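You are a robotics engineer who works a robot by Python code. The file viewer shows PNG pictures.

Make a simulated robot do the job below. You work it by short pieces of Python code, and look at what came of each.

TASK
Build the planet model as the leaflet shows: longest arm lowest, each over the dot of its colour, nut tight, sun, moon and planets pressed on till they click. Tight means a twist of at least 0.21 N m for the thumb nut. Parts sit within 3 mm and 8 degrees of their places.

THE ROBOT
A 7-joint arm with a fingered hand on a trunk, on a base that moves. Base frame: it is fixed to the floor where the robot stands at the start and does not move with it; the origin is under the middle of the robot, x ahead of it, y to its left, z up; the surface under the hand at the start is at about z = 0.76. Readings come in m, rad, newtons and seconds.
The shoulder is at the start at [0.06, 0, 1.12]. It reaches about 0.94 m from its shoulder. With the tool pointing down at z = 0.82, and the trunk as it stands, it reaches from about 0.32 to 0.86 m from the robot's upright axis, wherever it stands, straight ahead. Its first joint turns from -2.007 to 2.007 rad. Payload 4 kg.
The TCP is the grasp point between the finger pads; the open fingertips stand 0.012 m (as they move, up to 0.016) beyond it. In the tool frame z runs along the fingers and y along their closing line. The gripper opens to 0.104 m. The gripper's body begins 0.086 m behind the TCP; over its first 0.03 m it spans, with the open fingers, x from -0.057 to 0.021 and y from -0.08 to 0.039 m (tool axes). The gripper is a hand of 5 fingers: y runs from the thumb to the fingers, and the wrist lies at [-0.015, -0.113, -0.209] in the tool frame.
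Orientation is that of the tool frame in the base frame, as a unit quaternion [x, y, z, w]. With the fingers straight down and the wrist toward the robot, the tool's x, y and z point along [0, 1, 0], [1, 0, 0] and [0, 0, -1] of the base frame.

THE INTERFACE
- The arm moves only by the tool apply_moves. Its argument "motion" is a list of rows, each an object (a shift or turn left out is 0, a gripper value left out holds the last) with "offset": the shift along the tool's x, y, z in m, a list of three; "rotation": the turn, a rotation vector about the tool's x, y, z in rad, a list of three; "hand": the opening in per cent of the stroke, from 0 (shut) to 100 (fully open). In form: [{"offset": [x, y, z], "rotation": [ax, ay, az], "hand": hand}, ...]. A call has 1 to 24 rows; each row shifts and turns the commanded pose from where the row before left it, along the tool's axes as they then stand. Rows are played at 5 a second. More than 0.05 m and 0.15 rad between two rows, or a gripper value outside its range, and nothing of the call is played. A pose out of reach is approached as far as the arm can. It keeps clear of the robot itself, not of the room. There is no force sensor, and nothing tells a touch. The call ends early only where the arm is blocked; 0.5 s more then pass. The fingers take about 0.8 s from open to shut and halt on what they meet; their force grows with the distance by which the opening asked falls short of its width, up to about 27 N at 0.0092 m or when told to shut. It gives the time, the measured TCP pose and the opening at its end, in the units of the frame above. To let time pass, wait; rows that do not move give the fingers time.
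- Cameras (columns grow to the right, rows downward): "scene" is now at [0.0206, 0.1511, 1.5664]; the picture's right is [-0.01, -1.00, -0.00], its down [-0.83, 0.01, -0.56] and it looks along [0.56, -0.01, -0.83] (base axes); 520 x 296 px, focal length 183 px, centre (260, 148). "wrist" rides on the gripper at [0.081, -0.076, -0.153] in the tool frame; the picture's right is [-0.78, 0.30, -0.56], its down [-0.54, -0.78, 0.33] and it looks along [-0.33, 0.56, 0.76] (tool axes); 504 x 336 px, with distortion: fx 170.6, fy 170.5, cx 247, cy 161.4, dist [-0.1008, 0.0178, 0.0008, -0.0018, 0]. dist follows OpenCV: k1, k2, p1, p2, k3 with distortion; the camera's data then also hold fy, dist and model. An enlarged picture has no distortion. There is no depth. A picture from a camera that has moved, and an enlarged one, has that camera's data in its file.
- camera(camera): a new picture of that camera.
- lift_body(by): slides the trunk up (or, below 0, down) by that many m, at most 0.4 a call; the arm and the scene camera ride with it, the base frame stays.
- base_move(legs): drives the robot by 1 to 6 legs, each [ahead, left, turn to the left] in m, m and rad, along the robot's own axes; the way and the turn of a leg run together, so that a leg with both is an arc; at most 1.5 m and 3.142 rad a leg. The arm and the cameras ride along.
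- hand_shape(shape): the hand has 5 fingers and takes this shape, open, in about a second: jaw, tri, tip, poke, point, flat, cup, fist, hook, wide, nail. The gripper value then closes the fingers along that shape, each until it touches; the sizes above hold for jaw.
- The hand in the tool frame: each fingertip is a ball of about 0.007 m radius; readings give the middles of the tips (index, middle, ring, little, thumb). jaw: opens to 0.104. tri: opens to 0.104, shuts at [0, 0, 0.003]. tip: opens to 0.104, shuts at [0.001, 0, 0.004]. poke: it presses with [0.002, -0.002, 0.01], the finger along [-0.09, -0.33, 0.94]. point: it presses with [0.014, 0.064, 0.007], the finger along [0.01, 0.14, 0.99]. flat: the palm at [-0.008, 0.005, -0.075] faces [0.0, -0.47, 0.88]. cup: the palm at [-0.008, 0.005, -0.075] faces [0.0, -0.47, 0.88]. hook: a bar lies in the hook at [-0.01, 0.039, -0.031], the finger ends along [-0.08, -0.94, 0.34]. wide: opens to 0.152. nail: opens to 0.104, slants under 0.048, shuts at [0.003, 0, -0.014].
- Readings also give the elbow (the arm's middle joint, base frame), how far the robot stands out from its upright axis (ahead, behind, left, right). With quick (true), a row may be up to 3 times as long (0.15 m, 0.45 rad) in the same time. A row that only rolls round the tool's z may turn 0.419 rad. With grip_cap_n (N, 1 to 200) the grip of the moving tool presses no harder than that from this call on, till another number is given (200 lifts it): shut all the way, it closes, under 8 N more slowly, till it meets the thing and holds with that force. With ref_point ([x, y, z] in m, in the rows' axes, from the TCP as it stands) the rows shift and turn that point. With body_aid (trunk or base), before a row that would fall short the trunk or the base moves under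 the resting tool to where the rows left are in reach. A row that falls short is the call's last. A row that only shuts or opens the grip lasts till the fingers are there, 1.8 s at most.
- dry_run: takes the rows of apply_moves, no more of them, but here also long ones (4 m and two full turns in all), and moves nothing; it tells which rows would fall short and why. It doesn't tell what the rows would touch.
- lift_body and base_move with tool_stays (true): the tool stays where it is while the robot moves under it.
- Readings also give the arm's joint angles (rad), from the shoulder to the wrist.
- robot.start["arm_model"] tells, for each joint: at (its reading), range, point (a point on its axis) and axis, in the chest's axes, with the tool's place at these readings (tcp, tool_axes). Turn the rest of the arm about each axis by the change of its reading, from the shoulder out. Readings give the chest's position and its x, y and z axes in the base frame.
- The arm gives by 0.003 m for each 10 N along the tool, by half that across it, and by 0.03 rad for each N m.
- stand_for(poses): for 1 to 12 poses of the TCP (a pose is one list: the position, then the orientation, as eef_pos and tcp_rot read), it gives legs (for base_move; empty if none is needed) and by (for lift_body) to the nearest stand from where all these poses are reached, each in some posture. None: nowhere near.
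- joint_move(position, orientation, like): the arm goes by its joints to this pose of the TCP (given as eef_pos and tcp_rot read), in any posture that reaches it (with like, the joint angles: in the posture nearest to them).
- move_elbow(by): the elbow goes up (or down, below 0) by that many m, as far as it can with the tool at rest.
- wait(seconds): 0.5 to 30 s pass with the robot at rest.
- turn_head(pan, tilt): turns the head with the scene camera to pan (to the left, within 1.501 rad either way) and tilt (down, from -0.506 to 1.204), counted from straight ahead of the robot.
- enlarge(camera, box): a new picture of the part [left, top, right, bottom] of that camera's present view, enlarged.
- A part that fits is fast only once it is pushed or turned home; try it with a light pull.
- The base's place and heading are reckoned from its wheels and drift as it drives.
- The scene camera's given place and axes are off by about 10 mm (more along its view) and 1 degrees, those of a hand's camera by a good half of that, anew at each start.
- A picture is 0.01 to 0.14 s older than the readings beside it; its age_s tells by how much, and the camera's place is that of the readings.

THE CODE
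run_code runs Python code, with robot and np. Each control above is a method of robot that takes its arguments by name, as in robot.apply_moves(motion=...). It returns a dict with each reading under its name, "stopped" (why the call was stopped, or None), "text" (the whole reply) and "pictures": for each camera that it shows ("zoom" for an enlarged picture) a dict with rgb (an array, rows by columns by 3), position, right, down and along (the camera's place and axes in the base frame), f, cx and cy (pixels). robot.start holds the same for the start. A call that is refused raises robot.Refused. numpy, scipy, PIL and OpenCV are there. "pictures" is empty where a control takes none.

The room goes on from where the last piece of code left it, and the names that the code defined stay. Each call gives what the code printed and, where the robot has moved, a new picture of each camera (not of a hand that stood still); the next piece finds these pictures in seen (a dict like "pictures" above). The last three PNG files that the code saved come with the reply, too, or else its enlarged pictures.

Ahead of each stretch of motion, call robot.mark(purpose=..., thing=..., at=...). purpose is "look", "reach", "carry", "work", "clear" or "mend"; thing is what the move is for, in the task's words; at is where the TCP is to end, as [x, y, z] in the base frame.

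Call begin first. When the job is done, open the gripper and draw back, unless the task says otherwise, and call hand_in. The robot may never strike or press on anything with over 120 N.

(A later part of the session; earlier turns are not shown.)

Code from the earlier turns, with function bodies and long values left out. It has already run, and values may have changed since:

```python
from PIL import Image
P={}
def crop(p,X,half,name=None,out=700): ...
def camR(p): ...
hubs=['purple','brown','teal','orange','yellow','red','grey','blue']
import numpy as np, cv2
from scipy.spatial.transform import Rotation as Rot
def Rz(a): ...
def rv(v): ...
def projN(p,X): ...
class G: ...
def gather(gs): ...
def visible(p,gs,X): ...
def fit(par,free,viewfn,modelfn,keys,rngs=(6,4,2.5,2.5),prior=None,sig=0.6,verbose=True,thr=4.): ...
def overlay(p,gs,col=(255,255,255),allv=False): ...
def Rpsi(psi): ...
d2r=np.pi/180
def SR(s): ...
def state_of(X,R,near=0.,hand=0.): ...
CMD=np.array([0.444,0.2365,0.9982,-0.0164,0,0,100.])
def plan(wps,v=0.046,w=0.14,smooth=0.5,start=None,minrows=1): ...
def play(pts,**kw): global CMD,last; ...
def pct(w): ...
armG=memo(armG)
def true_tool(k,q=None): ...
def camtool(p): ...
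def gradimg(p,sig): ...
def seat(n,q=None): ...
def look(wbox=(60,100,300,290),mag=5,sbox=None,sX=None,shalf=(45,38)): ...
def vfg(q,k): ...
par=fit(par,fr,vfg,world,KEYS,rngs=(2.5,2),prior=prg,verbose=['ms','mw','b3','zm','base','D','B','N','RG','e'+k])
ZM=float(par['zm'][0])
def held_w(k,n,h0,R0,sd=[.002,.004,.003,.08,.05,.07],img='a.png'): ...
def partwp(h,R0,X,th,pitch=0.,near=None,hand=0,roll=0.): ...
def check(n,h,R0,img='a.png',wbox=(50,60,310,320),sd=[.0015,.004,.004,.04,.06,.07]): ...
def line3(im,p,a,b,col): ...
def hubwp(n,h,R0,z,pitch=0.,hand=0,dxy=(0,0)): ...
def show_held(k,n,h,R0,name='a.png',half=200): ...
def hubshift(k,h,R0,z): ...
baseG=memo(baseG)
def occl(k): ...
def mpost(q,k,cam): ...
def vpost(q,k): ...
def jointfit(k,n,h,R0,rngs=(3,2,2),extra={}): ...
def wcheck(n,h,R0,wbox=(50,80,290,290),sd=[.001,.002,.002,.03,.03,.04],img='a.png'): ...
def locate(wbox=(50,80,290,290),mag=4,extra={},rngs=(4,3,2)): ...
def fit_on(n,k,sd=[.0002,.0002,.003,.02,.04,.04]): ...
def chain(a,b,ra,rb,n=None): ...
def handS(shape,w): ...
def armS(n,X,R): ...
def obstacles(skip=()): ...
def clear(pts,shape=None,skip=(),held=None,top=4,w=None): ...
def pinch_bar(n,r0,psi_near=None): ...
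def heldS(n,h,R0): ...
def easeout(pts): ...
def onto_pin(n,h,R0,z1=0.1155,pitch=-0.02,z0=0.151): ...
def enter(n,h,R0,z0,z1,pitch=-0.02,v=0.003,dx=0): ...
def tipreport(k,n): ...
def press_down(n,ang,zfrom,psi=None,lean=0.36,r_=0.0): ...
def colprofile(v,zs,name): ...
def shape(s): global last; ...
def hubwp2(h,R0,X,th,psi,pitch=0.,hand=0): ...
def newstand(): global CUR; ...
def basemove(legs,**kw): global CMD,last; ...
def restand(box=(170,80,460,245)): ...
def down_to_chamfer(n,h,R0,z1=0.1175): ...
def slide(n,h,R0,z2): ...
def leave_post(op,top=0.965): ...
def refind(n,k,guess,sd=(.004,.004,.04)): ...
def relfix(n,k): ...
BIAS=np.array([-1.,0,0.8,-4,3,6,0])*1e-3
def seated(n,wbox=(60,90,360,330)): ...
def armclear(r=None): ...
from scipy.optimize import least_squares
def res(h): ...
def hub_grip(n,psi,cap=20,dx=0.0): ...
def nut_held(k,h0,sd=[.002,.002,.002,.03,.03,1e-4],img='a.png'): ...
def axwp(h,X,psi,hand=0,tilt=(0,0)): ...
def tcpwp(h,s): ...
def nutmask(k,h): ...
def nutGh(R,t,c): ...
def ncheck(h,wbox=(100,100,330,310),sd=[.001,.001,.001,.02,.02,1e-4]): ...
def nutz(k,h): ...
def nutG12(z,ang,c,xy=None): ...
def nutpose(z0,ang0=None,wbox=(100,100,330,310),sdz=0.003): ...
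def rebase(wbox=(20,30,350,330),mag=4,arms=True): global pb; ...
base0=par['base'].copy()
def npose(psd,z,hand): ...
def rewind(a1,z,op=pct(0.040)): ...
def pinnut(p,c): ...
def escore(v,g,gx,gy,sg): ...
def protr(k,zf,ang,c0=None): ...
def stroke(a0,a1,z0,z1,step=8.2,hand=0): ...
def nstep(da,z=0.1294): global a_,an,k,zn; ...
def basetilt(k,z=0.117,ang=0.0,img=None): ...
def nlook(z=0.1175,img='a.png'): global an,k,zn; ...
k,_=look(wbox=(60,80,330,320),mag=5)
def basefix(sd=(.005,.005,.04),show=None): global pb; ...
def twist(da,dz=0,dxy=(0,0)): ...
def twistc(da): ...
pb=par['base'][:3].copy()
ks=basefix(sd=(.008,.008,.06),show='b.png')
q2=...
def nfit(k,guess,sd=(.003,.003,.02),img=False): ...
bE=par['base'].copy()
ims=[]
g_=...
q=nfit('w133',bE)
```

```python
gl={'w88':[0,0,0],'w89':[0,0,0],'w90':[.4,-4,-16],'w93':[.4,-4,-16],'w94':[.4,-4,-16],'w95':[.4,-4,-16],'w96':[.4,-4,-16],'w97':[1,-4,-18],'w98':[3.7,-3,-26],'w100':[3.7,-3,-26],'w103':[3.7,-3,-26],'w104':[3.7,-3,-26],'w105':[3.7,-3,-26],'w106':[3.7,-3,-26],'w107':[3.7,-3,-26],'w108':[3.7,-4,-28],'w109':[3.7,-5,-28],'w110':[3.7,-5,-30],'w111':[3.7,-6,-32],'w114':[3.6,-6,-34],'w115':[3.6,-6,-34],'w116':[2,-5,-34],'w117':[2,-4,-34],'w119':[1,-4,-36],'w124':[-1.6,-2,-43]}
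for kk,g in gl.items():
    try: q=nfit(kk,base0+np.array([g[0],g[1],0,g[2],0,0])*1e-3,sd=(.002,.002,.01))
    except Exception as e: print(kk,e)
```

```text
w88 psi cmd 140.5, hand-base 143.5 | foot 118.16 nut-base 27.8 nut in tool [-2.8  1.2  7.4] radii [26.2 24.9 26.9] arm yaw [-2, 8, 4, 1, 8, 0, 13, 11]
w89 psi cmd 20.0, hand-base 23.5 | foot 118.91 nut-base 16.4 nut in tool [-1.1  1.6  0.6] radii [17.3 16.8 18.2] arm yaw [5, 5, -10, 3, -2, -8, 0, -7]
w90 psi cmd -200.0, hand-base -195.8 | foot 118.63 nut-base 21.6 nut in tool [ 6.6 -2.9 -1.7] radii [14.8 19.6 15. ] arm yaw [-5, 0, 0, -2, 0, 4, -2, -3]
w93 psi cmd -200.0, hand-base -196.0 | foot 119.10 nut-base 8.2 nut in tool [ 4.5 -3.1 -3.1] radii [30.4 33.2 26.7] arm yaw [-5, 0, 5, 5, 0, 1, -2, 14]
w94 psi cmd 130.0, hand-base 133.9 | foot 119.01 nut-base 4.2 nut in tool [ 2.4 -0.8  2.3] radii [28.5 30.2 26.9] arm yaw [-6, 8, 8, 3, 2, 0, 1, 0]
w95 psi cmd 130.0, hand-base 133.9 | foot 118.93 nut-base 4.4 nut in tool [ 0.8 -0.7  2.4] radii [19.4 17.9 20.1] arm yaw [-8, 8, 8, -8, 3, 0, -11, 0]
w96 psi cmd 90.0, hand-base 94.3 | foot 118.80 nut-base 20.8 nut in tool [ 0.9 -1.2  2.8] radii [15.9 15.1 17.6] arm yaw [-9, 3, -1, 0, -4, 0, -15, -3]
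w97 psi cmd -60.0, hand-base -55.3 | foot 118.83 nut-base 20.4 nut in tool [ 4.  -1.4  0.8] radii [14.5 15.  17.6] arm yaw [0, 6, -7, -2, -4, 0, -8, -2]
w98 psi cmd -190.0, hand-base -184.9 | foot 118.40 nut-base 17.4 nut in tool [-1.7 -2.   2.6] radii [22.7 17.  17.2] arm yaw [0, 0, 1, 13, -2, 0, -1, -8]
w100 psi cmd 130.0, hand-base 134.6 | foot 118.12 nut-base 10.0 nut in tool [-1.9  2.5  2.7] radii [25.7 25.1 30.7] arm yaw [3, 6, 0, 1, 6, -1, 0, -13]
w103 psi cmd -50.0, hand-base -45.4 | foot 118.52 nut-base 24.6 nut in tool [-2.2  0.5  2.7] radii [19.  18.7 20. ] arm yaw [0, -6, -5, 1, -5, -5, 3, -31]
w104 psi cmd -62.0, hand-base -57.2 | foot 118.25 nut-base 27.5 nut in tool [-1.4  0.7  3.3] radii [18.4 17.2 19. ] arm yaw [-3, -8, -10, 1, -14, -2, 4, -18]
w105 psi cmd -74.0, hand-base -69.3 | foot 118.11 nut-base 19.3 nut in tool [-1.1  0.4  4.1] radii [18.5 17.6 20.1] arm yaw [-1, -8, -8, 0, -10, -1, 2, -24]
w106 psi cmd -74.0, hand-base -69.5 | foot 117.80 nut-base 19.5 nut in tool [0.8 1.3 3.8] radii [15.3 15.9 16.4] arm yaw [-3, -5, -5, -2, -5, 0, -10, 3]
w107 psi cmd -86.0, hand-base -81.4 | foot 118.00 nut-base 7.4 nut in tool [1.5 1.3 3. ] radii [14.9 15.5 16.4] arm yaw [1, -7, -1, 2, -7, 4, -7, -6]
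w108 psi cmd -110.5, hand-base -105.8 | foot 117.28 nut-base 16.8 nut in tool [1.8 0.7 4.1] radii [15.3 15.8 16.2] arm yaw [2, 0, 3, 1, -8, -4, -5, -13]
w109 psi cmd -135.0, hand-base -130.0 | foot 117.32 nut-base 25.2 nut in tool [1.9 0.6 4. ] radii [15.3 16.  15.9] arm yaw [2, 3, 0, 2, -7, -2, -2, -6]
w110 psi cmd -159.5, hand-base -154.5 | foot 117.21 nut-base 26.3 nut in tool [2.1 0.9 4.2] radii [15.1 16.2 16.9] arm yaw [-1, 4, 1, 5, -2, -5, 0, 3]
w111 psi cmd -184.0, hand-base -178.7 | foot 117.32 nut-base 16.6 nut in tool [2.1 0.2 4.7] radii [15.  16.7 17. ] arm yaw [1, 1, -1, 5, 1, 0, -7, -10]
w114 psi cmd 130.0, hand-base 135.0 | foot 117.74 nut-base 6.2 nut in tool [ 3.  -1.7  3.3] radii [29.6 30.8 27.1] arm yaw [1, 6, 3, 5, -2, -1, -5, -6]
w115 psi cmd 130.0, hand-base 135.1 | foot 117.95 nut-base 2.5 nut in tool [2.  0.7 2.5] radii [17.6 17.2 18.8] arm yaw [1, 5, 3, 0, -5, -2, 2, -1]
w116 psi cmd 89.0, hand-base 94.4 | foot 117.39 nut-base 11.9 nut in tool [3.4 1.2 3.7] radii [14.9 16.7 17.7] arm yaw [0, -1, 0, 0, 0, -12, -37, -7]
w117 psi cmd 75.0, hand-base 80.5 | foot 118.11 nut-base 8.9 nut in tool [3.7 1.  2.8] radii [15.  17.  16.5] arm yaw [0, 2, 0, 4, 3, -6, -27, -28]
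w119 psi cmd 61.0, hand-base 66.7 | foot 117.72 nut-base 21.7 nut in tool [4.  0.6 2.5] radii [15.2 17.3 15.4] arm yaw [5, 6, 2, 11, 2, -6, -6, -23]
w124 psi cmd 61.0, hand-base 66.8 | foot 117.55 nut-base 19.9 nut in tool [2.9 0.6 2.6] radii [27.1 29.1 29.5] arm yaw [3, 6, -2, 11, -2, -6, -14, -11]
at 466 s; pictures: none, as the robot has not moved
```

```python
NQ={}
def ntop(k,q,zt=0.1295,hw=0.019,n=360):
    v=vfg(q,k);u=(np.arange(n)+.5)/n*2*hw-hw;A,B_=np.meshgrid(u,-u);X=np.stack([A,B_,0*A],-1)@Rz(q['base'][3]).T+q['base'][:3]+[0,0,zt]
    uv=projN(v,X.reshape(-1,3)).reshape(n,n,2).astype(np.float32)-0.5;im=cv2.remap(v['rgb'],uv[...,0],uv[...,1],cv2.INTER_CUBIC)
    im=np.clip(255*(im/255.)**0.65,0,255).astype(np.uint8).copy()
    for a in np.arange(12)*np.pi/6:
        p=[(int(n/2+r_*np.cos(a)*n/2/hw),int(n/2-r_*np.sin(a)*n/2/hw)) for r_ in(0.0158,0.0185)];cv2.line(im,p[0],p[1],(255,0,255),1,cv2.LINE_AA)
    cv2.putText(im,k+' %.0f'%q['hyaw'],(5,18),0,0.6,(255,255,255),2);return im
gl.update({'w125':[-1.6,-2,-43],'w126':[-2.5,-2,-44]})
import io,contextlib
with contextlib.redirect_stdout(io.StringIO()):
    for kk in('w114','w115','w116','w117','w119','w124','w126'): NQ[kk]=nfit(kk,base0+np.array([gl[kk][0],gl[kk][1],0,gl[kk][2],0,0])*1e-3,sd=(.002,.002,.01))
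    g_=NQ['w126']['base'].copy()
    for kk in('w127','w128','w129','w130','w131','w132'): NQ[kk]=nfit(kk,g_,sd=(.005,.005,.02));g_=NQ[kk]['base'].copy()
    NQ['w133']=nfit('w133',bE)
ims=[ntop(kk,q) for kk,q in NQ.items()];ims.append(ims[0]*0)
Image.fromarray(np.vstack([np.hstack(ims[i:i+5]) for i in(0,5,10)])).save('a.png')
```

```text
at 466 s; pictures: a.png
```

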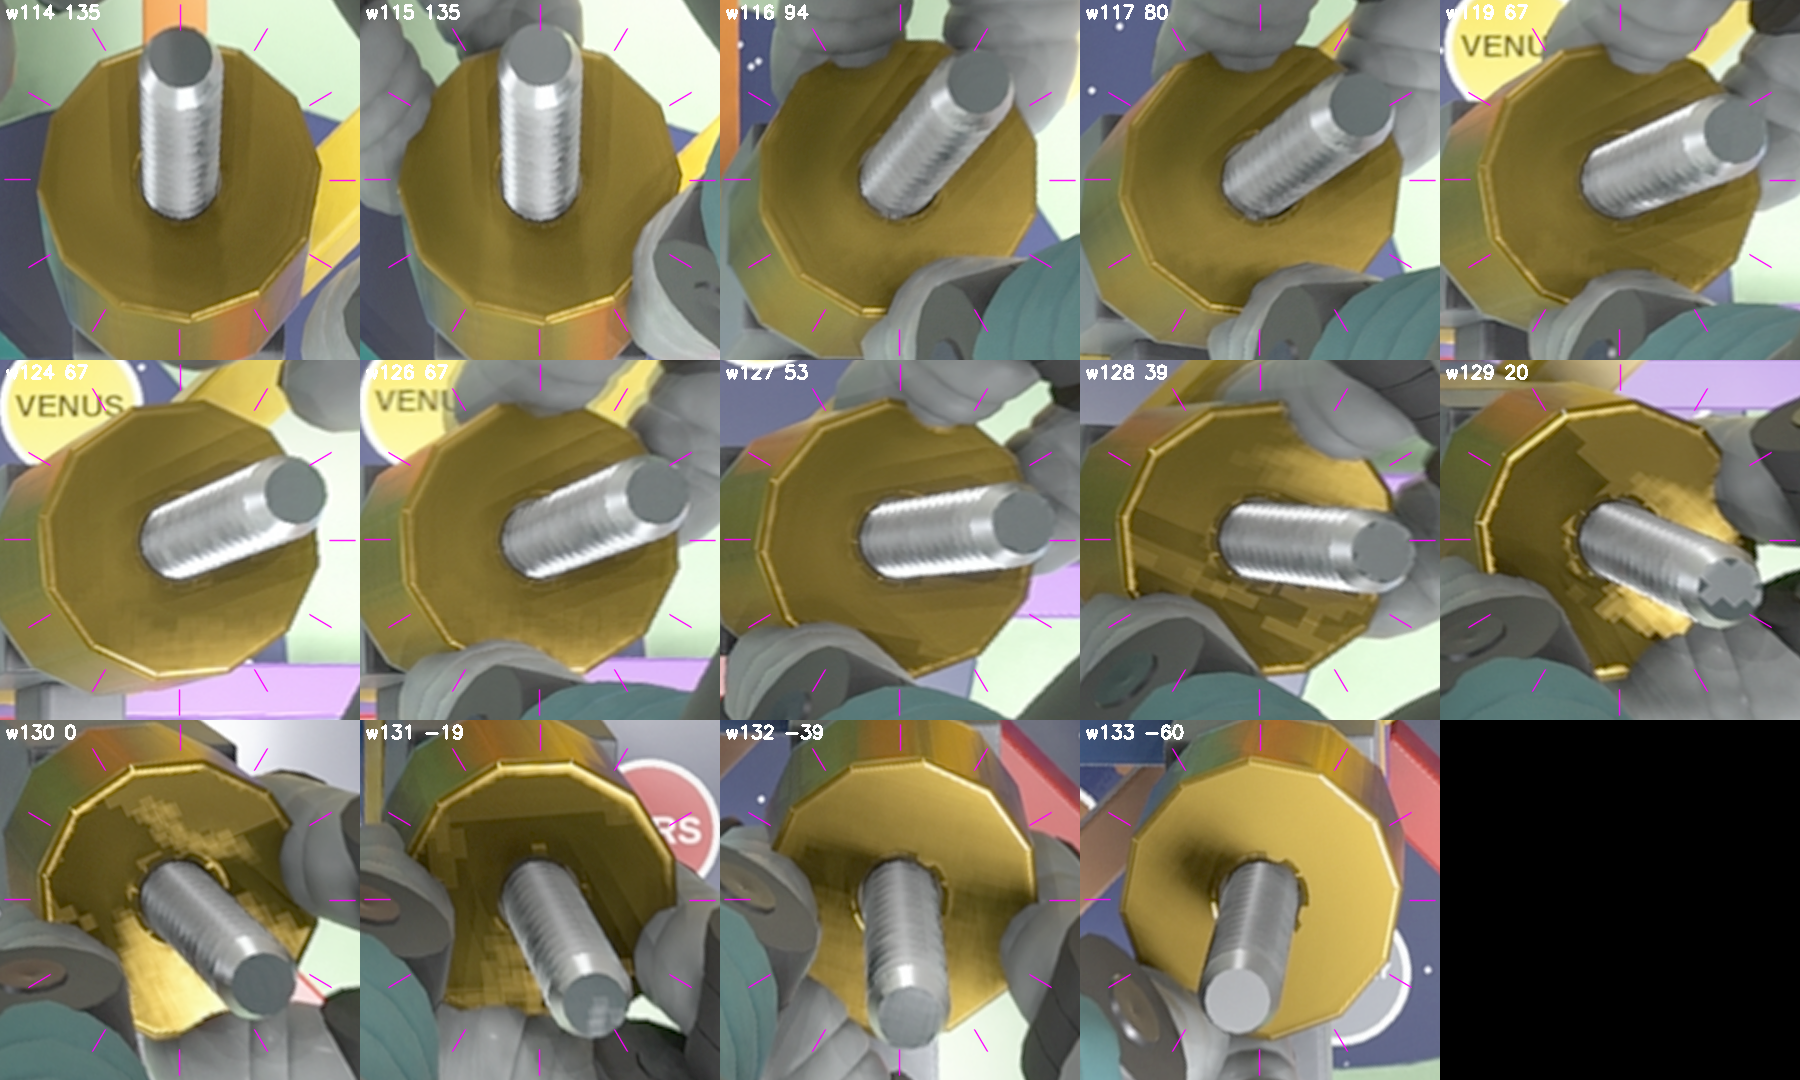

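```python
robot.mark(purpose='mend',thing='thumb nut',at=[float(pb[0]),float(pb[1]),float(pb[2]+0.13)])
BT=np.array([[-215,2.8,-0.2,-2.6],[-185,2.7,0.0,-2.6],[-120,1.5,0.3,-2.5],[-60,0.5,0.0,-2.3],[-3,0,-0.6,-1.6],[45,0.6,-2.0,-1.3],[90,1.2,-2.0,-1.3],[140,1.7,-2.0,-1.8]])
op=pct(0.040)
u=CMD.copy();u[2]+=0.022
a_=-135
pts=plan([u,npose(-95,0.153,op),npose(a_,0.152,op),npose(a_,0.1298,op)],v=0.02,w=0.145,smooth=0.3)
BIAS[:]=[0.001,0,-0.002,0,0,0,0];clear(pts,top=6)
play(pts)
k,_=look(wbox=(60,80,330,320),mag=5);q=nfit(k,par['base']);print(q['off']*1e3)
Image.fromarray(np.hstack([q['img'],ntop(k,q,n=450)])).save('a.png')
```

```text
clear (11 rows): thumb-post -2mm@2.7; thumb-grey 1mm@0.0; index-grey 1mm@0.0; thumb-yellow 10mm@0.0; index-post 11mm@0.0; index-yellow 13mm@0.0
t 469.5 rows 11 meas-cmd mm [-2.3  1.1 -0.7] mrad [-0. -3.  3.] w 0.0393 q [-0.459, 1.48, -1.466, 1.248, 0.801, 1.511, 1.611] ["joints allow a turn about the tool's z of: [1.396, -1.745]"] 
w135 psi cmd -135.0, hand-base -127.7 | foot 117.27 nut-base 3.4 nut in tool [ 2.9 -2.1  5.4] radii [30.2 31.  26.3] arm yaw [3, 17, 5, 12, 6, 2, 13, 25]
[ -3.5048   0.5413 131.6653]
at 469 s; pictures: scene, wrist, a.png
```

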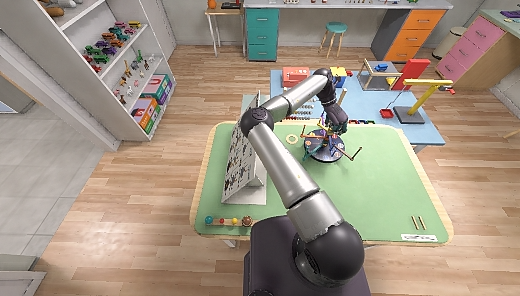

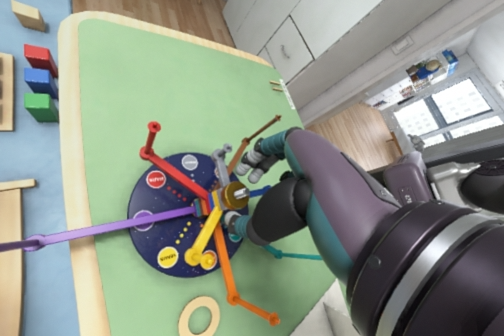

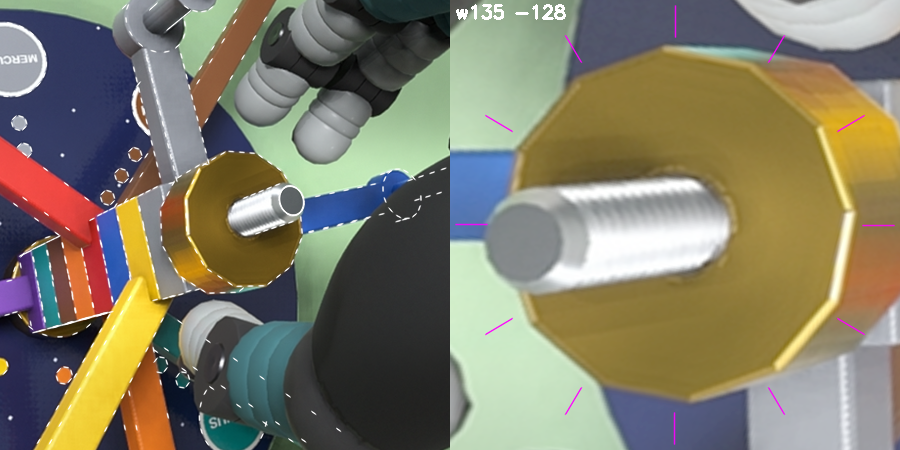

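```python
def nl(save='a.png',guess=None):
    global k,q
    k,_=look(wbox=(60,80,330,320),mag=5);q=nfit(k,q['base'] if guess is None else guess,sd=(.002,.002,.01));print('   tcp rel',np.round(q['off']*1e3,1))
    Image.fromarray(np.hstack([q['img'],ntop(k,q,n=450)])).save(save);return q
def centre(zt=0.1298,cx=-0.0006,gain=0.9):
    d=SR(CMD)@[q['c'][0]-cx,q['c'][1],0];s=CMD.copy();s[:2]+=gain*d[:2];s[2]+=gain*(zt-q['off'][2]);play(np.vstack([CMD,s]))
centre();nl()
if abs(q['c'][0]+0.0006)>0.0011 or abs(q['c'][1])>0.0018 or abs(q['off'][2]-0.1298)>0.0012: centre(gain=0.7);nl()
```

```text
t 470.0 rows 1 meas-cmd mm [-0.4  0.9 -1.7] mrad [-0. -3.  3.] w 0.0393 q [-0.449, 1.484, -1.463, 1.229, 0.801, 1.517, 1.62] ["joints allow a turn about the tool's z of: [1.396, -5.411]"] 
w136 psi cmd -135.0, hand-base -127.6 | foot 117.27 nut-base 28.9 nut in tool [-0.3  0.5  3.7] radii [28.5 27.5 28.7] arm yaw [3, 17, 5, 12, 7, 4, 13, 25]
   tcp rel [  0.6   0.1 130. ]
at 470 s; pictures: scene, wrist, a.png
```

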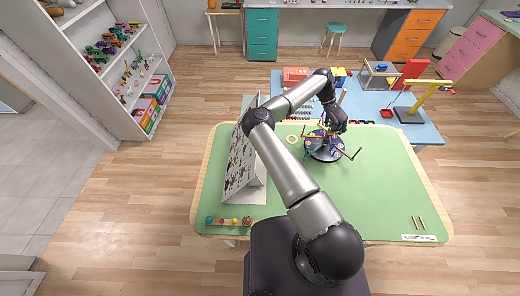

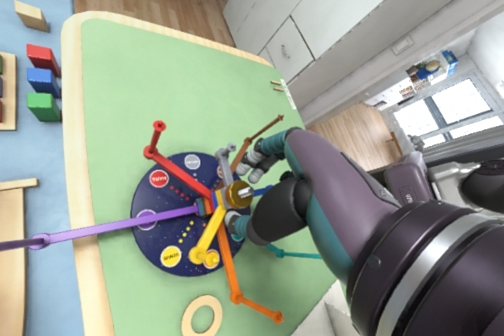

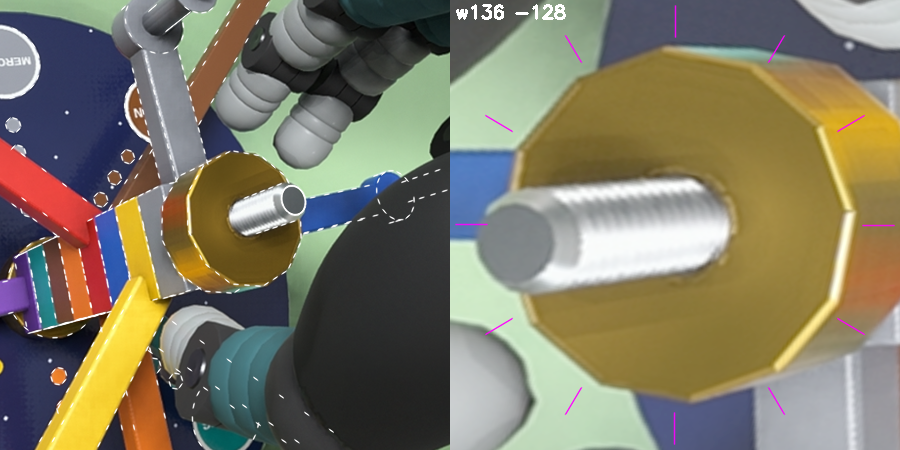

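```python
robot.mark(purpose='work',thing='thumb nut',at=[float(pb[0]),float(pb[1]),float(pb[2]+0.13)])
g=CMD.copy();g[6]=pct(0.006);r=play(np.vstack([CMD,g]),grip_cap_n=200)
last=robot.wait(seconds=2.0);print(last['gripper_width'],last['fingertips'])
IM=[];KS=[]
def nl2():
    nl();IM.append(ntop(k,q,n=450));KS.append(k);Image.fromarray(np.hstack(IM[-4:])).save('a.png')
nl2()
def tw(da,dz=0):
    s=CMD.copy();s[3]+=da*d2r;s[2]+=dz;m=int(np.ceil(abs(da)/5.1));r=play(np.linspace(CMD,s,m+1));t=r['fingertips'];print(t[0],t[1],t[4]);nl2()
if abs(q['c'][0])<0.0025: tw(-10)
```

```text
t 471.5 rows 1 meas-cmd mm [-0.1  1.3 -1.5] mrad [-0. -3.  3.] w 0.019 q [-0.449, 1.484, -1.463, 1.227, 0.803, 1.517, 1.621] ["joints allow a turn about the tool's z of: [1.396, -5.411]"] 
0.0188 [[0.0084, 0.0184, 0.0048], [-0.0089, 0.0156, 0.0031], [-0.0264, -0.0041, -0.0653], [-0.0373, -0.0057, -0.069], [-0.0011, -0.0175, 0.0026]]
w137 psi cmd -135.0, hand-base -127.7 | foot 116.38 nut-base 6.2 nut in tool [-0.1  1.8  3.8] radii [18.7 16.4 19.3] arm yaw [3, 16, 4, 11, 7, -3, 13, 27]
   tcp rel [  1.4   1.2 129.2]
t 474.4 rows 2 meas-cmd mm [-0.1  1.3 -1.5] mrad [-0. -6.  5.] w 0.0183 q [-0.387, 1.487, -1.454, 1.14, 0.808, 1.639, 1.78] ["joints allow a turn about the tool's z of: [1.222, -5.585]"] 
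[0.0092, 0.0173, 0.0043] [-0.0089, 0.0156, 0.0031] [-0.0023, -0.0181, 0.0019]
w138 psi cmd -145.0, hand-base -137.6 | foot 116.73 nut-base 29.7 nut in tool [-0.2  1.6  3.5] radii [18.3 16.4 19.8] arm yaw [0, 11, 0, 7, 2, -5, 8, 17]
   tcp rel [  1.5   0.7 129.2]
at 475 s; pictures: scene, wrist, a.png
```

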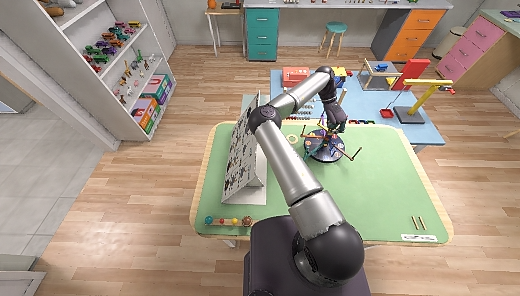

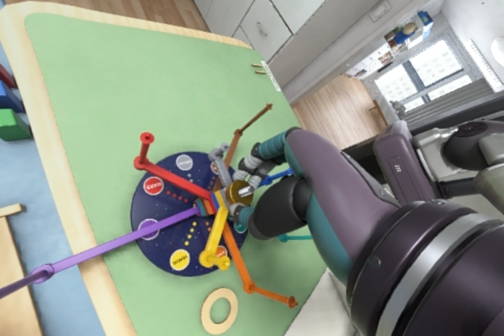

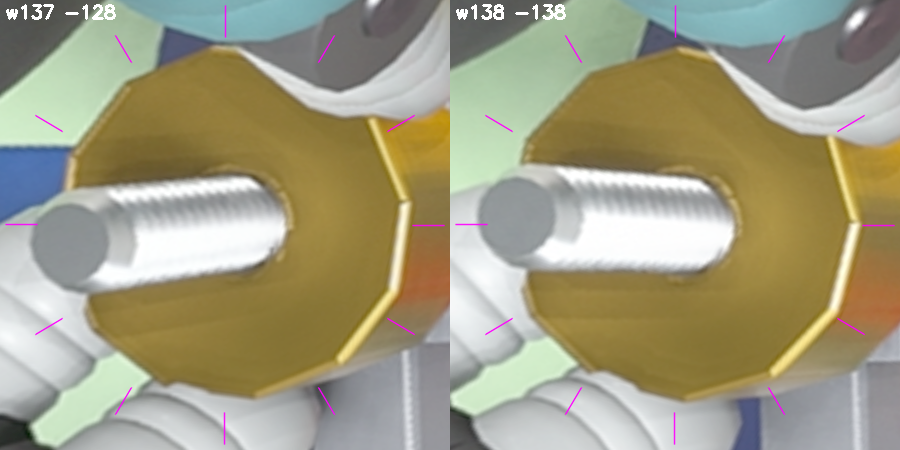

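```python
for i in range(3):
    tw(-10)
    if abs(q['c'][0])>0.003: break
```

```text
t 475.5 rows 2 meas-cmd mm [ 0.7  1.7 -0.8] mrad [-4. -5. 10.] w 0.0152 q [-0.321, 1.499, -1.457, 1.051, 0.845, 1.761, 1.937] ["joints allow a turn about the tool's z of: [1.047, -5.76]"] 
[0.0104, 0.0137, 0.0029] [-0.0084, 0.014, 0.0037] [-0.004, -0.0153, 0.0018]
w139 psi cmd -155.0, hand-base -147.6 | foot 116.81 nut-base 29.2 nut in tool [-0.7  1.6  3.2] radii [16.5 14.6 17.2] arm yaw [0, 4, 0, 7, 2, 2, 6, 10]
   tcp rel [  1.8  -0.  129. ]
t 476.5 rows 2 meas-cmd mm [ 1.   2.2 -0.7] mrad [ 2. -6.  5.] w 0.0149 q [-0.262, 1.494, -1.438, 0.979, 0.878, 1.854, 2.101] ["joints allow a turn about the tool's z of: [0.873, -5.934]"] 
[0.0106, 0.0155, 0.0039] [-0.0084, 0.014, 0.0037] [-0.0026, -0.0152, 0.0024]
w140 psi cmd -165.0, hand-base -157.5 | foot 116.56 nut-base 10.7 nut in tool [1.6 2.2 3.4] radii [16.1 15.5 17.9] arm yaw [0, 1, 0, 6, -3, -8, 5, -43]
   tcp rel [  1.7   2.1 129. ]
t 482.7 rows 2 meas-cmd mm [-0.1  1.  -1.2] mrad [-4. -2. 10.] w 0.0107 q [-0.175, 1.422, -1.267, 0.904, 0.798, 1.89, 2.32] ["joints allow a turn about the tool's z of: [0.698, -6.109]"] 
[0.0093, 0.0138, 0.0049] [-0.0088, 0.012, 0.0037] [-0.006, -0.0131, 0.0021]
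w141 psi cmd -175.0, hand-base -167.3 | foot 117.08 nut-base 16.2 nut in tool [3.  1.3 3.1] radii [14.  15.9 17. ] arm yaw [0, 3, -6, 7, 3, -6, -3, 4]
   tcp rel [  1.1   3.1 129.2]
at 484 s; pictures: scene, wrist, a.png
```

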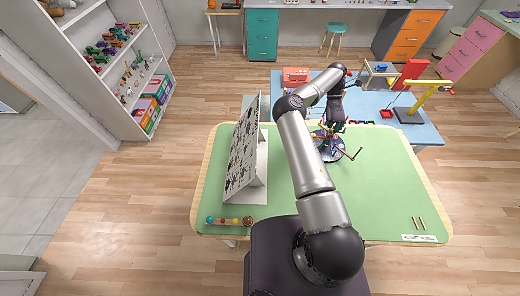

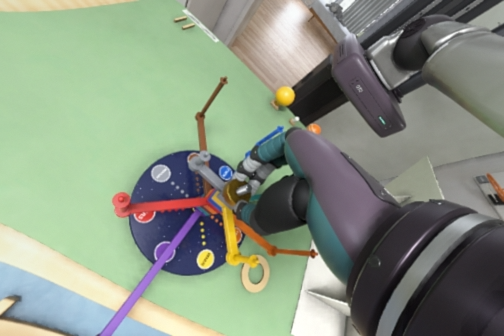

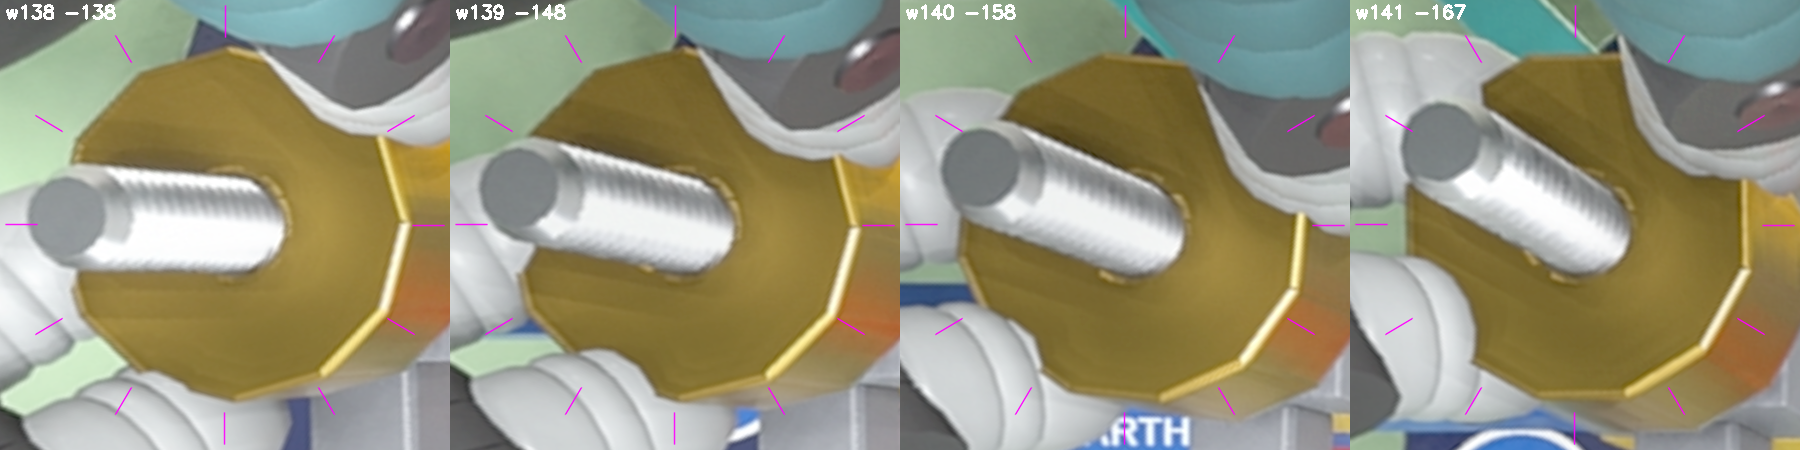

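```python
def camrot(pa,pb_,mask=None):
    "small motion between two wrist pictures from far features: rotation in tool axes"
    a=cv2.cvtColor(pa['rgb'],cv2.COLOR_RGB2GRAY);b=cv2.cvtColor(pb_['rgb'],cv2.COLOR_RGB2GRAY);H_,W_=min(a.shape[0],b.shape[0]),min(a.shape[1],b.shape[1]);a=a[:H_,:W_].copy();b=b[:H_,:W_].copy()
    m=(cv2.erode(((a>3)&(b>3)).astype(np.uint8),np.ones((41,41)))>0)
    if 'mask' in pa: m&=~cv2.dilate(pa['mask'][:H_,:W_].astype(np.uint8),np.ones((41,41))).astype(bool)
    p=cv2.goodFeaturesToTrack(a,1500,0.005,12,mask=m.astype(np.uint8));p2,st_,_=cv2.calcOpticalFlowPyrLK(a,b,p,None,winSize=(25,25),maxLevel=3)
    p=p[st_[:,0]>0,0]+.5;p2=p2[st_[:,0]>0,0]+.5
    ray=lambda P_,u:np.c_[(u[:,0]-P_['cx'])/P_['f'],(u[:,1]-P_['cy'])/P_['f'],np.ones(len(u))]
    ra,rb=ray(pa,p),ray(pb_,p2);Rw=camR(pa);dw=ra@Rw.T;o=np.array(pa['position'])
    t=np.where(dw[:,2]<-1e-3,(ZM-o[2])/np.minimum(dw[:,2],-1e-3),3.);Xm=o+dw*t[:,None];on=(Xm[:,0]>0.24)&(Xm[:,0]<0.86)&(Xm[:,1]>-0.42)&(Xm[:,1]<0.68)&(dw[:,2]<0)
    t=np.where(on,t,np.where(dw[:,2]<-0.05,np.minimum(-o[2]/np.minimum(dw[:,2],-0.05),3),3));rad=np.linalg.norm(Xm[:,:2]-pb[:2],axis=1)
    keep=~(on&(rad<0.16));X=ra*t[:,None]
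    def res(x):
        Y=(X[keep]-x[:3])@rv(x[3:]);return ((Y[:,:2]/Y[:,2:]-rb[keep,:2])*pa['f']).ravel()
    s=least_squares(lambda x:np.r_[res(x),x[:3]/0.002],np.zeros(6),loss='cauchy',f_scale=0.5,x_scale=1e-3)
    print('n',keep.sum(),'med res %.2f'%np.median(abs(s.fun)),'world shift mm',np.round(Rw@s.x[:3]*1e3,2),'world rot mrad',np.round(Rw@s.x[3:]*1e3,2));return s.x
camrot(P['w91'],P['w92'])
last=robot.wait(seconds=0.5);print(last['gripper_width'],last['fingertips'])
kl,_=look(wbox=(20,0,400,330),mag=3);nl2()
```

```text
n 175 med res 0.86 world shift mm [-0.62 -1.06  0.26] world rot mrad [-2.29  0.16 -1.73]
0.0089 [[0.0103, 0.0142, 0.0049], [-0.0091, 0.0103, 0.0022], [-0.025, -0.0042, -0.0653], [-0.036, -0.0042, -0.0699], [-0.0037, -0.0137, 0.0024]]
w143 psi cmd -175.0, hand-base -167.4 | foot 117.02 nut-base 15.5 nut in tool [3.4 1.2 3. ] radii [14.8 15.5 16.5] arm yaw [0, 3, 4, 9, 4, 1, 0, -7]
   tcp rel [  0.9   3.5 129. ]
at 485 s; pictures: scene, wrist, a.png
```

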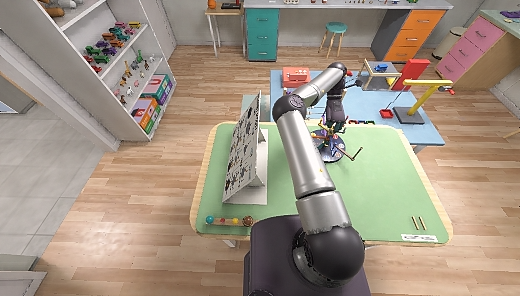

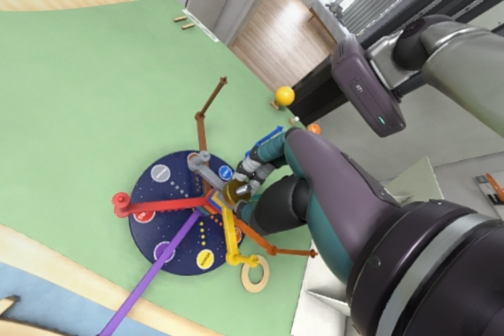

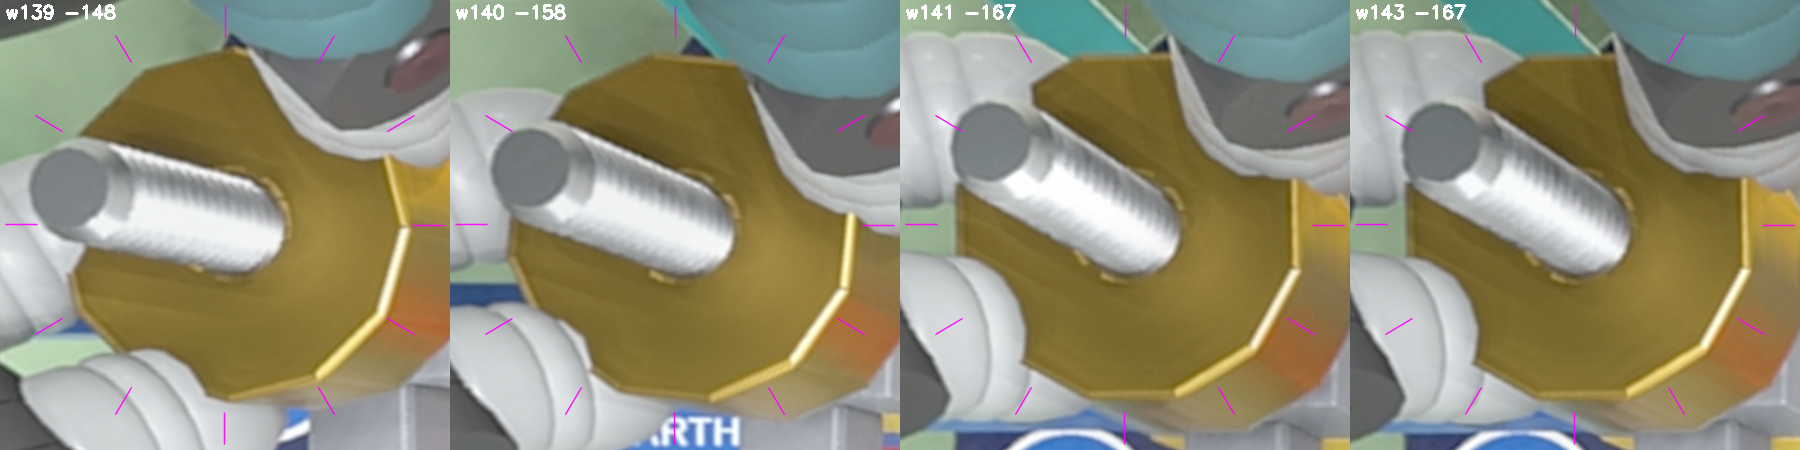

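```python
o=CMD.copy();o[6]=pct(0.040);play(np.vstack([CMD,o]))
ku,_=look(wbox=(20,0,400,330),mag=3);camrot(P[kl],P[ku])
nl2()
def nside(k,q,n=500,hw=0.022):
    "view rectified onto the upright plane through the post"
    v=vfg(q,k);c0=q['base'][:3]+[0,0,0.132];d=c0-v['position'];d[2]=0;d/=np.linalg.norm(d);rt=np.cross(d,[0,0,1]);u=(np.arange(n)+.5)/n*2*hw-hw;A,B_=np.meshgrid(u,-u)
    X=c0+A[...,None]*rt+B_[...,None]*np.array([0,0,1.]);uv=projN(v,X.reshape(-1,3)).reshape(n,n,2).astype(np.float32)-0.5;return cv2.remap(v['rgb'],uv[...,0],uv[...,1],cv2.INTER_CUBIC)
def protr2(k,q):
    "pin-top to nut-top distance from the two outlines only"
    v=vfg(q,k);c0=q['base'][:3];gx,gy=gradimg(v,1.0)
    def circ(p,c): g=G(np.eye(3),p,c);g.circ([0,0,0],0.0029,32,1);return g
    pt=fit({'p':c0+[0,0,0.1472]},{'p':[.001,.001,0]},lambda q_,k_:v,lambda q_,k_,c:[circ(q_['p'],c)],[k],rngs=(4,3,2),verbose=False,thr=2.5)['p']
    from scipy.ndimage import map_coordinates as mc
    def top(z,ang,xy):
        g=G(Rz(ang),np.r_[xy,c0[2]+z],v['position']);a=np.arange(12)*np.pi/6;V=np.c_[.01485*np.cos(a),.01485*np.sin(a),np.zeros(12)];d=Rz(ang).T@(c0-v['position']);d/=np.linalg.norm(d[:2])
        for i in range(12):
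            m=(V[i]+V[(i+1)%12])/2
            if m[:2]@d[:2]>0.002: g.seg(V[i]-[0,0,.0003],V[(i+1)%12]-[0,0,.0003],5,1,0.12)
            elif m[:2]@d[:2]<-0.002: g.seg(V[i]-[0,0,.0117],V[(i+1)%12]-[0,0,.0117],5,1,0.12)
        return g
    o=[(escore(v,top(z,a,pt[:2]),gx,gy,1.0),z,a) for z in np.arange(0.127,0.1335,0.0001) for a in np.arange(0,30,1.0)*d2r]
    s,z,a=max(o);print(k,'foot by outline %.2f'%((z-0.012)*1e3),'nut-base %.1f'%(np.degrees(a-q['base'][3])%30),'score %.2f'%s);return z,a
with contextlib.redirect_stdout(io.StringIO()):
    for kk in('w100','w94','w93','w88'): NQ[kk]=nfit(kk,base0+np.array([gl[kk][0],gl[kk][1],0,gl[kk][2],0,0])*1e-3,sd=(.002,.002,.01))
    for kk in('w135','w136'): NQ[kk]=nfit(kk,par['base'])
NQ[k]=q
for kk in('w88','w93','w94','w100','w114','w124','w133','w135','w136',k): protr2(kk,NQ[kk])
```

```text
t 486.1 rows 1 meas-cmd mm [-0.6 -0.2 -2.2] mrad [-4. -2.  4.] w 0.0415 q [-0.176, 1.422, -1.267, 0.908, 0.801, 1.887, 2.32] ["joints allow a turn about the tool's z of: [0.698, -6.109]"] 
n 277 med res 0.32 world shift mm [-0.08 -1.02  0.49] world rot mrad [ 0.13 -0.48  0.38]
w145 psi cmd -175.0, hand-base -167.3 | foot 117.19 nut-base 17.1 nut in tool [2.4 1.  2.9] radii [28.5 28.2 30. ] arm yaw [1, 4, 7, 14, 4, 8, 2, -1]
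   tcp rel [  0.8   2.5 129.1]
w88 foot by outline 120.90 nut-base 14.9 score 4.01
w93 foot by outline 119.90 nut-base 5.0 score 3.58
w94 foot by outline 120.00 nut-base 6.2 score 4.26
w100 foot by outline 118.90 nut-base 9.8 score 4.08
w114 foot by outline 118.20 nut-base 4.4 score 3.92
w124 foot by outline 117.90 nut-base 19.8 score 4.37
w133 foot by outline 117.50 nut-base 5.5 score 3.70
w135 foot by outline 117.50 nut-base 29.2 score 4.19
w136 foot by outline 117.50 nut-base 28.2 score 4.22
w145 foot by outline 117.30 nut-base 14.6 score 3.72
at 486 s; pictures: scene, wrist, a.png
```

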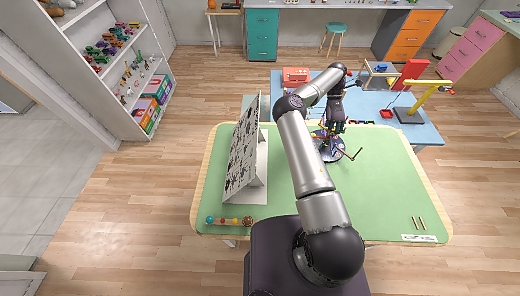

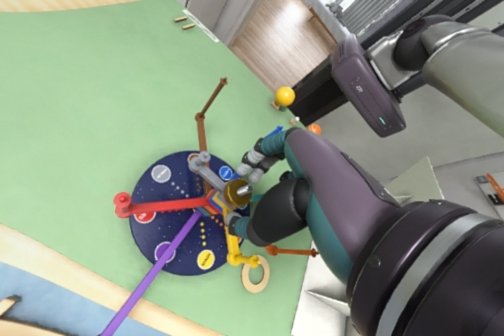

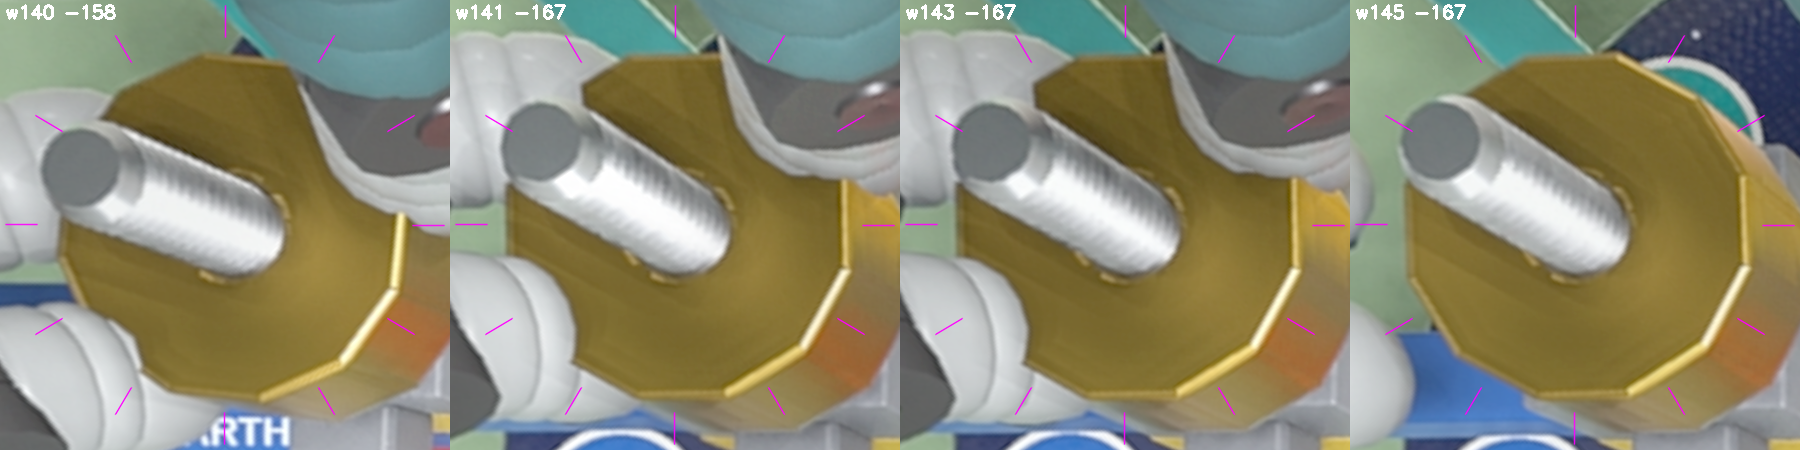

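```python
ks=basefix(sd=(.003,.003,.02))
b_=pb+q['off']-CMD[:3];print('bias at -175',b_*1e3)
BT=np.array([[-215,*(b_*1e3)],[-175,*(b_*1e3)],[-120,1.0,0.4,-2.2],[-60,1.0,0.2,-2.2],[-3,0,-0.6,-1.6],[140,1.7,-2.0,-1.8]])
pts=rewind(-45,0.1296);play(pts)
nl(guess=par['base'])
if abs(q['c'][0]+0.001)>0.001 or abs(q['c'][1])>0.0015 or abs(q['off'][2]-0.1294)>0.001: centre(zt=0.1294,cx=-0.001,gain=0.85);nl()
protr2(k,q);print('bias',(pb+q['off']-CMD[:3])*1e3)
```

```text
e [ 0.2 -1.3  1.4 -1.3  1.2 -0.3] base moved [ 2.4898 -7.203  -5.4975] total [ 11.6832  12.253  -76.2339]
bias at -175 [ 1.474  -3.6559 -1.5358]
t 488.5 rows 9 meas-cmd mm [-0.   0.2 -0.8] mrad [-4. -0.  6.] w 0.0412 q [-0.201, 0.744, -0.634, 1.836, 0.527, 0.126, 0.096] ["joints allow a turn about the tool's z of: [2.967, -3.84]"] 
w147 psi cmd -45.0, hand-base -37.4 | foot 117.48 nut-base 16.7 nut in tool [-0.5  0.3  4.7] radii [28.7 27.8 29.1] arm yaw [3, 16, 6, 9, 9, 8, 0, 6]
   tcp rel [  0.2   0.5 131.1]
t 489.0 rows 1 meas-cmd mm [ 0.9  0.2 -0.1] mrad [-4.  1.  7.] w 0.0412 q [-0.199, 0.747, -0.63, 1.834, 0.529, 0.124, 0.098] ["joints allow a turn about the tool's z of: [2.967, -3.84]"] 
w148 psi cmd -45.0, hand-base -37.4 | foot 117.15 nut-base 17.2 nut in tool [-1.5 -0.   3.4] radii [29.3 27.8 28.8] arm yaw [2, 1, 6, 10, 9, 8, 0, 5]
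   tcp rel [  1.1   1.  129.6]
w148 foot by outline 117.50 nut-base 17.8 score 4.19
bias [ 1.3558  0.8656 -0.5944]
at 489 s; pictures: scene, wrist, a.png
```

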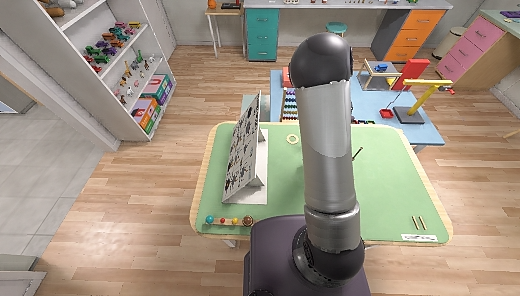

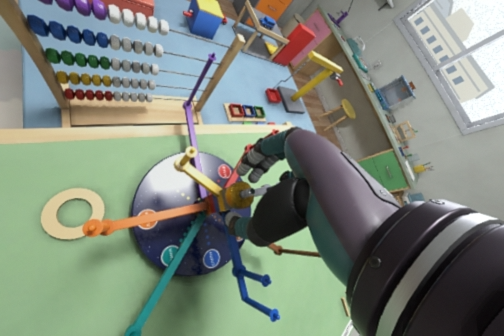

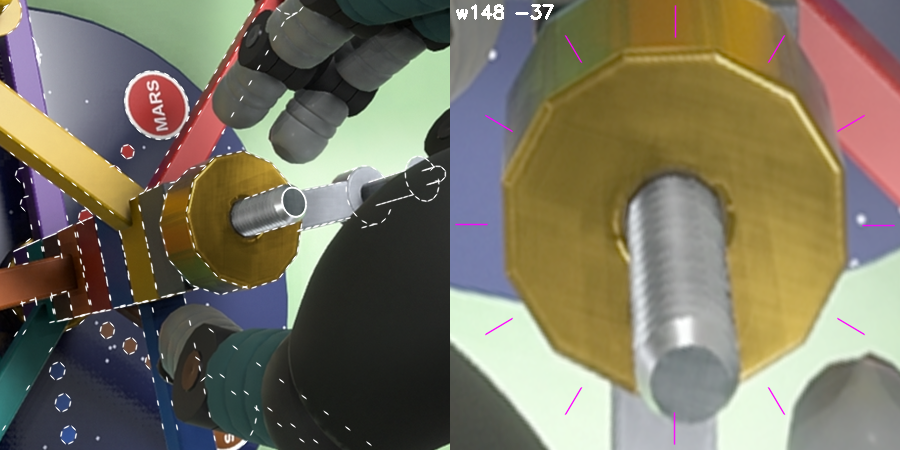

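```python
BT=np.array([[-215,1.5,-3.7,-1.5],[-175,1.5,-3.4,-1.5],[-135,1.2,-2.0,-1.3],[-100,1.2,-0.5,-1.2],[-45,1.3,0.7,-0.8],[140,1.7,-2.0,-1.8]])
def npose(psd,z,hand,cx=-0.001):
    b=np.array([np.interp(psd,BT[:,0],BT[:,i]) for i in(1,2,3)])*1e-3;p=pb+[0,0,z]-b-Rpsi(psd*d2r)@[cx,0,0]
    return np.array([p[0],p[1],p[2],psd*d2r,0,0,hand])
hw=pct(0.011);a_=-45
g=CMD.copy();g[6]=hw;r=play(np.vstack([CMD,g]))
def st2(da,z=0.1293):
    global a_
    S=stroke(a_,a_+da,z,z,hand=hw);d0=CMD-S[0];d0[3:]=0
    fix=np.r_[np.clip(0.5*(SR(CMD)@[q['c'][0]+0.001,q['c'][1],0])[:2],-.0012,.0012),0,0,0,0,0]
    S=S+d0*np.linspace(1,0.7,len(S))[:,None]+fix*np.linspace(0,1,len(S))[:,None];a_+=da
    r=play(S);t=r['fingertips'];print(t[0],t[1],t[4]);nl2();return protr2(k,q)
for i in range(4):
    st2(-35)
    if abs(q['c'][0])>0.0035 or q['hyaw']-a_>8.6: break
```

```text
t 490.4 rows 1 meas-cmd mm [ 0.5 -0.1 -0.6] mrad [-8. -0.  6.] w 0.0161 q [-0.201, 0.749, -0.632, 1.834, 0.531, 0.122, 0.099] ["joints allow a turn about the tool's z of: [2.967, -3.84]"] 
t 492.2 rows 5 meas-cmd mm [ 1.3  0.  -0.1] mrad [-2. -4. -0.] w 0.0152 q [-0.571, 1.136, -1.152, 1.67, 0.639, 0.616, 0.81] ["joints allow a turn about the tool's z of: [2.269, -4.363]"] 
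[0.009, 0.012, 0.0044] [-0.0076, 0.0136, 0.0043] [-0.0011, -0.0172, 0.0012]
w149 psi cmd -80.0, hand-base -72.2 | foot 117.05 nut-base 18.0 nut in tool [-4.  -0.4  3.3] radii [17.9 14.4 17.1] arm yaw [3, 3, 0, 2, 8, 20, -19, -37]
   tcp rel [  4.    0.3 129.4]
w149 foot by outline 117.30 nut-base 15.9 score 3.26
at 496 s; pictures: scene, wrist, a.png
```

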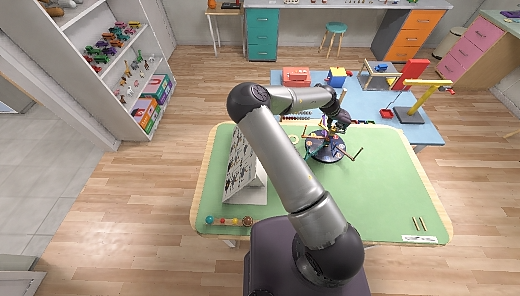

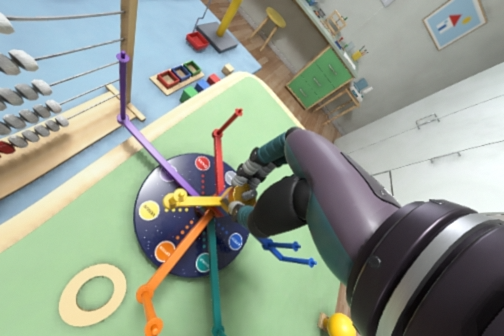

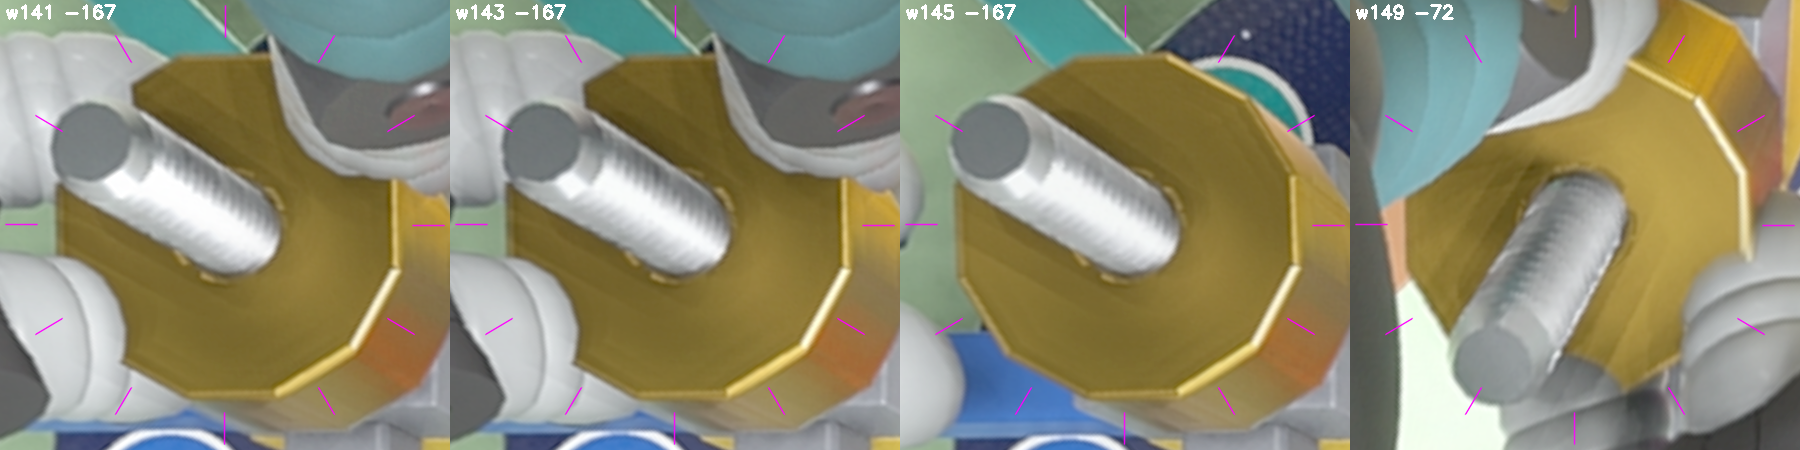

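```python
def st2(da,z=0.1293,lim=0.0025):
    global a_
    S=stroke(a_,a_+da,z,z,hand=hw);d0=CMD-S[0];d0[3:]=0
    fix=np.r_[np.clip(0.6*(SR(CMD)@[q['c'][0],q['c'][1],0])[:2],-lim,lim),np.clip(0.5*(z-q['off'][2]),-.001,.001),0,0,0,0]
    S=S+d0+fix*np.minimum(1,np.linspace(0,2,len(S)))[:,None];a_+=da
    r=play(S);t=r['fingertips'];print(t[0],t[1],t[4]);nl2();return protr2(k,q)
for i in range(3):
    st2(-20)
    if abs(q['c'][0])>0.005 or q['hyaw']-a_>8.8: break
```

```text
t 497.0 rows 3 meas-cmd mm [ 3.2  0.3 -0.5] mrad [ 4. -4. -2.] w 0.0139 q [-0.574, 1.286, -1.265, 1.531, 0.653, 0.923, 1.148] ["joints allow a turn about the tool's z of: [1.92, -4.712]"] 
[0.0092, 0.0101, 0.0042] [-0.008, 0.0141, 0.004] [-0.0016, -0.0168, 0.0023]
w150 psi cmd -100.0, hand-base -91.2 | foot 116.83 nut-base 27.5 nut in tool [-8.1  0.5  3.6] radii [19.7 13.6 18.5] arm yaw [3, 14, 7, 18, 19, 15, -2, -5]
   tcp rel [  8.1  -0.8 129.4]
w150 foot by outline 116.00 nut-base 24.4 score 2.66
at 501 s; pictures: scene, wrist, a.png
```

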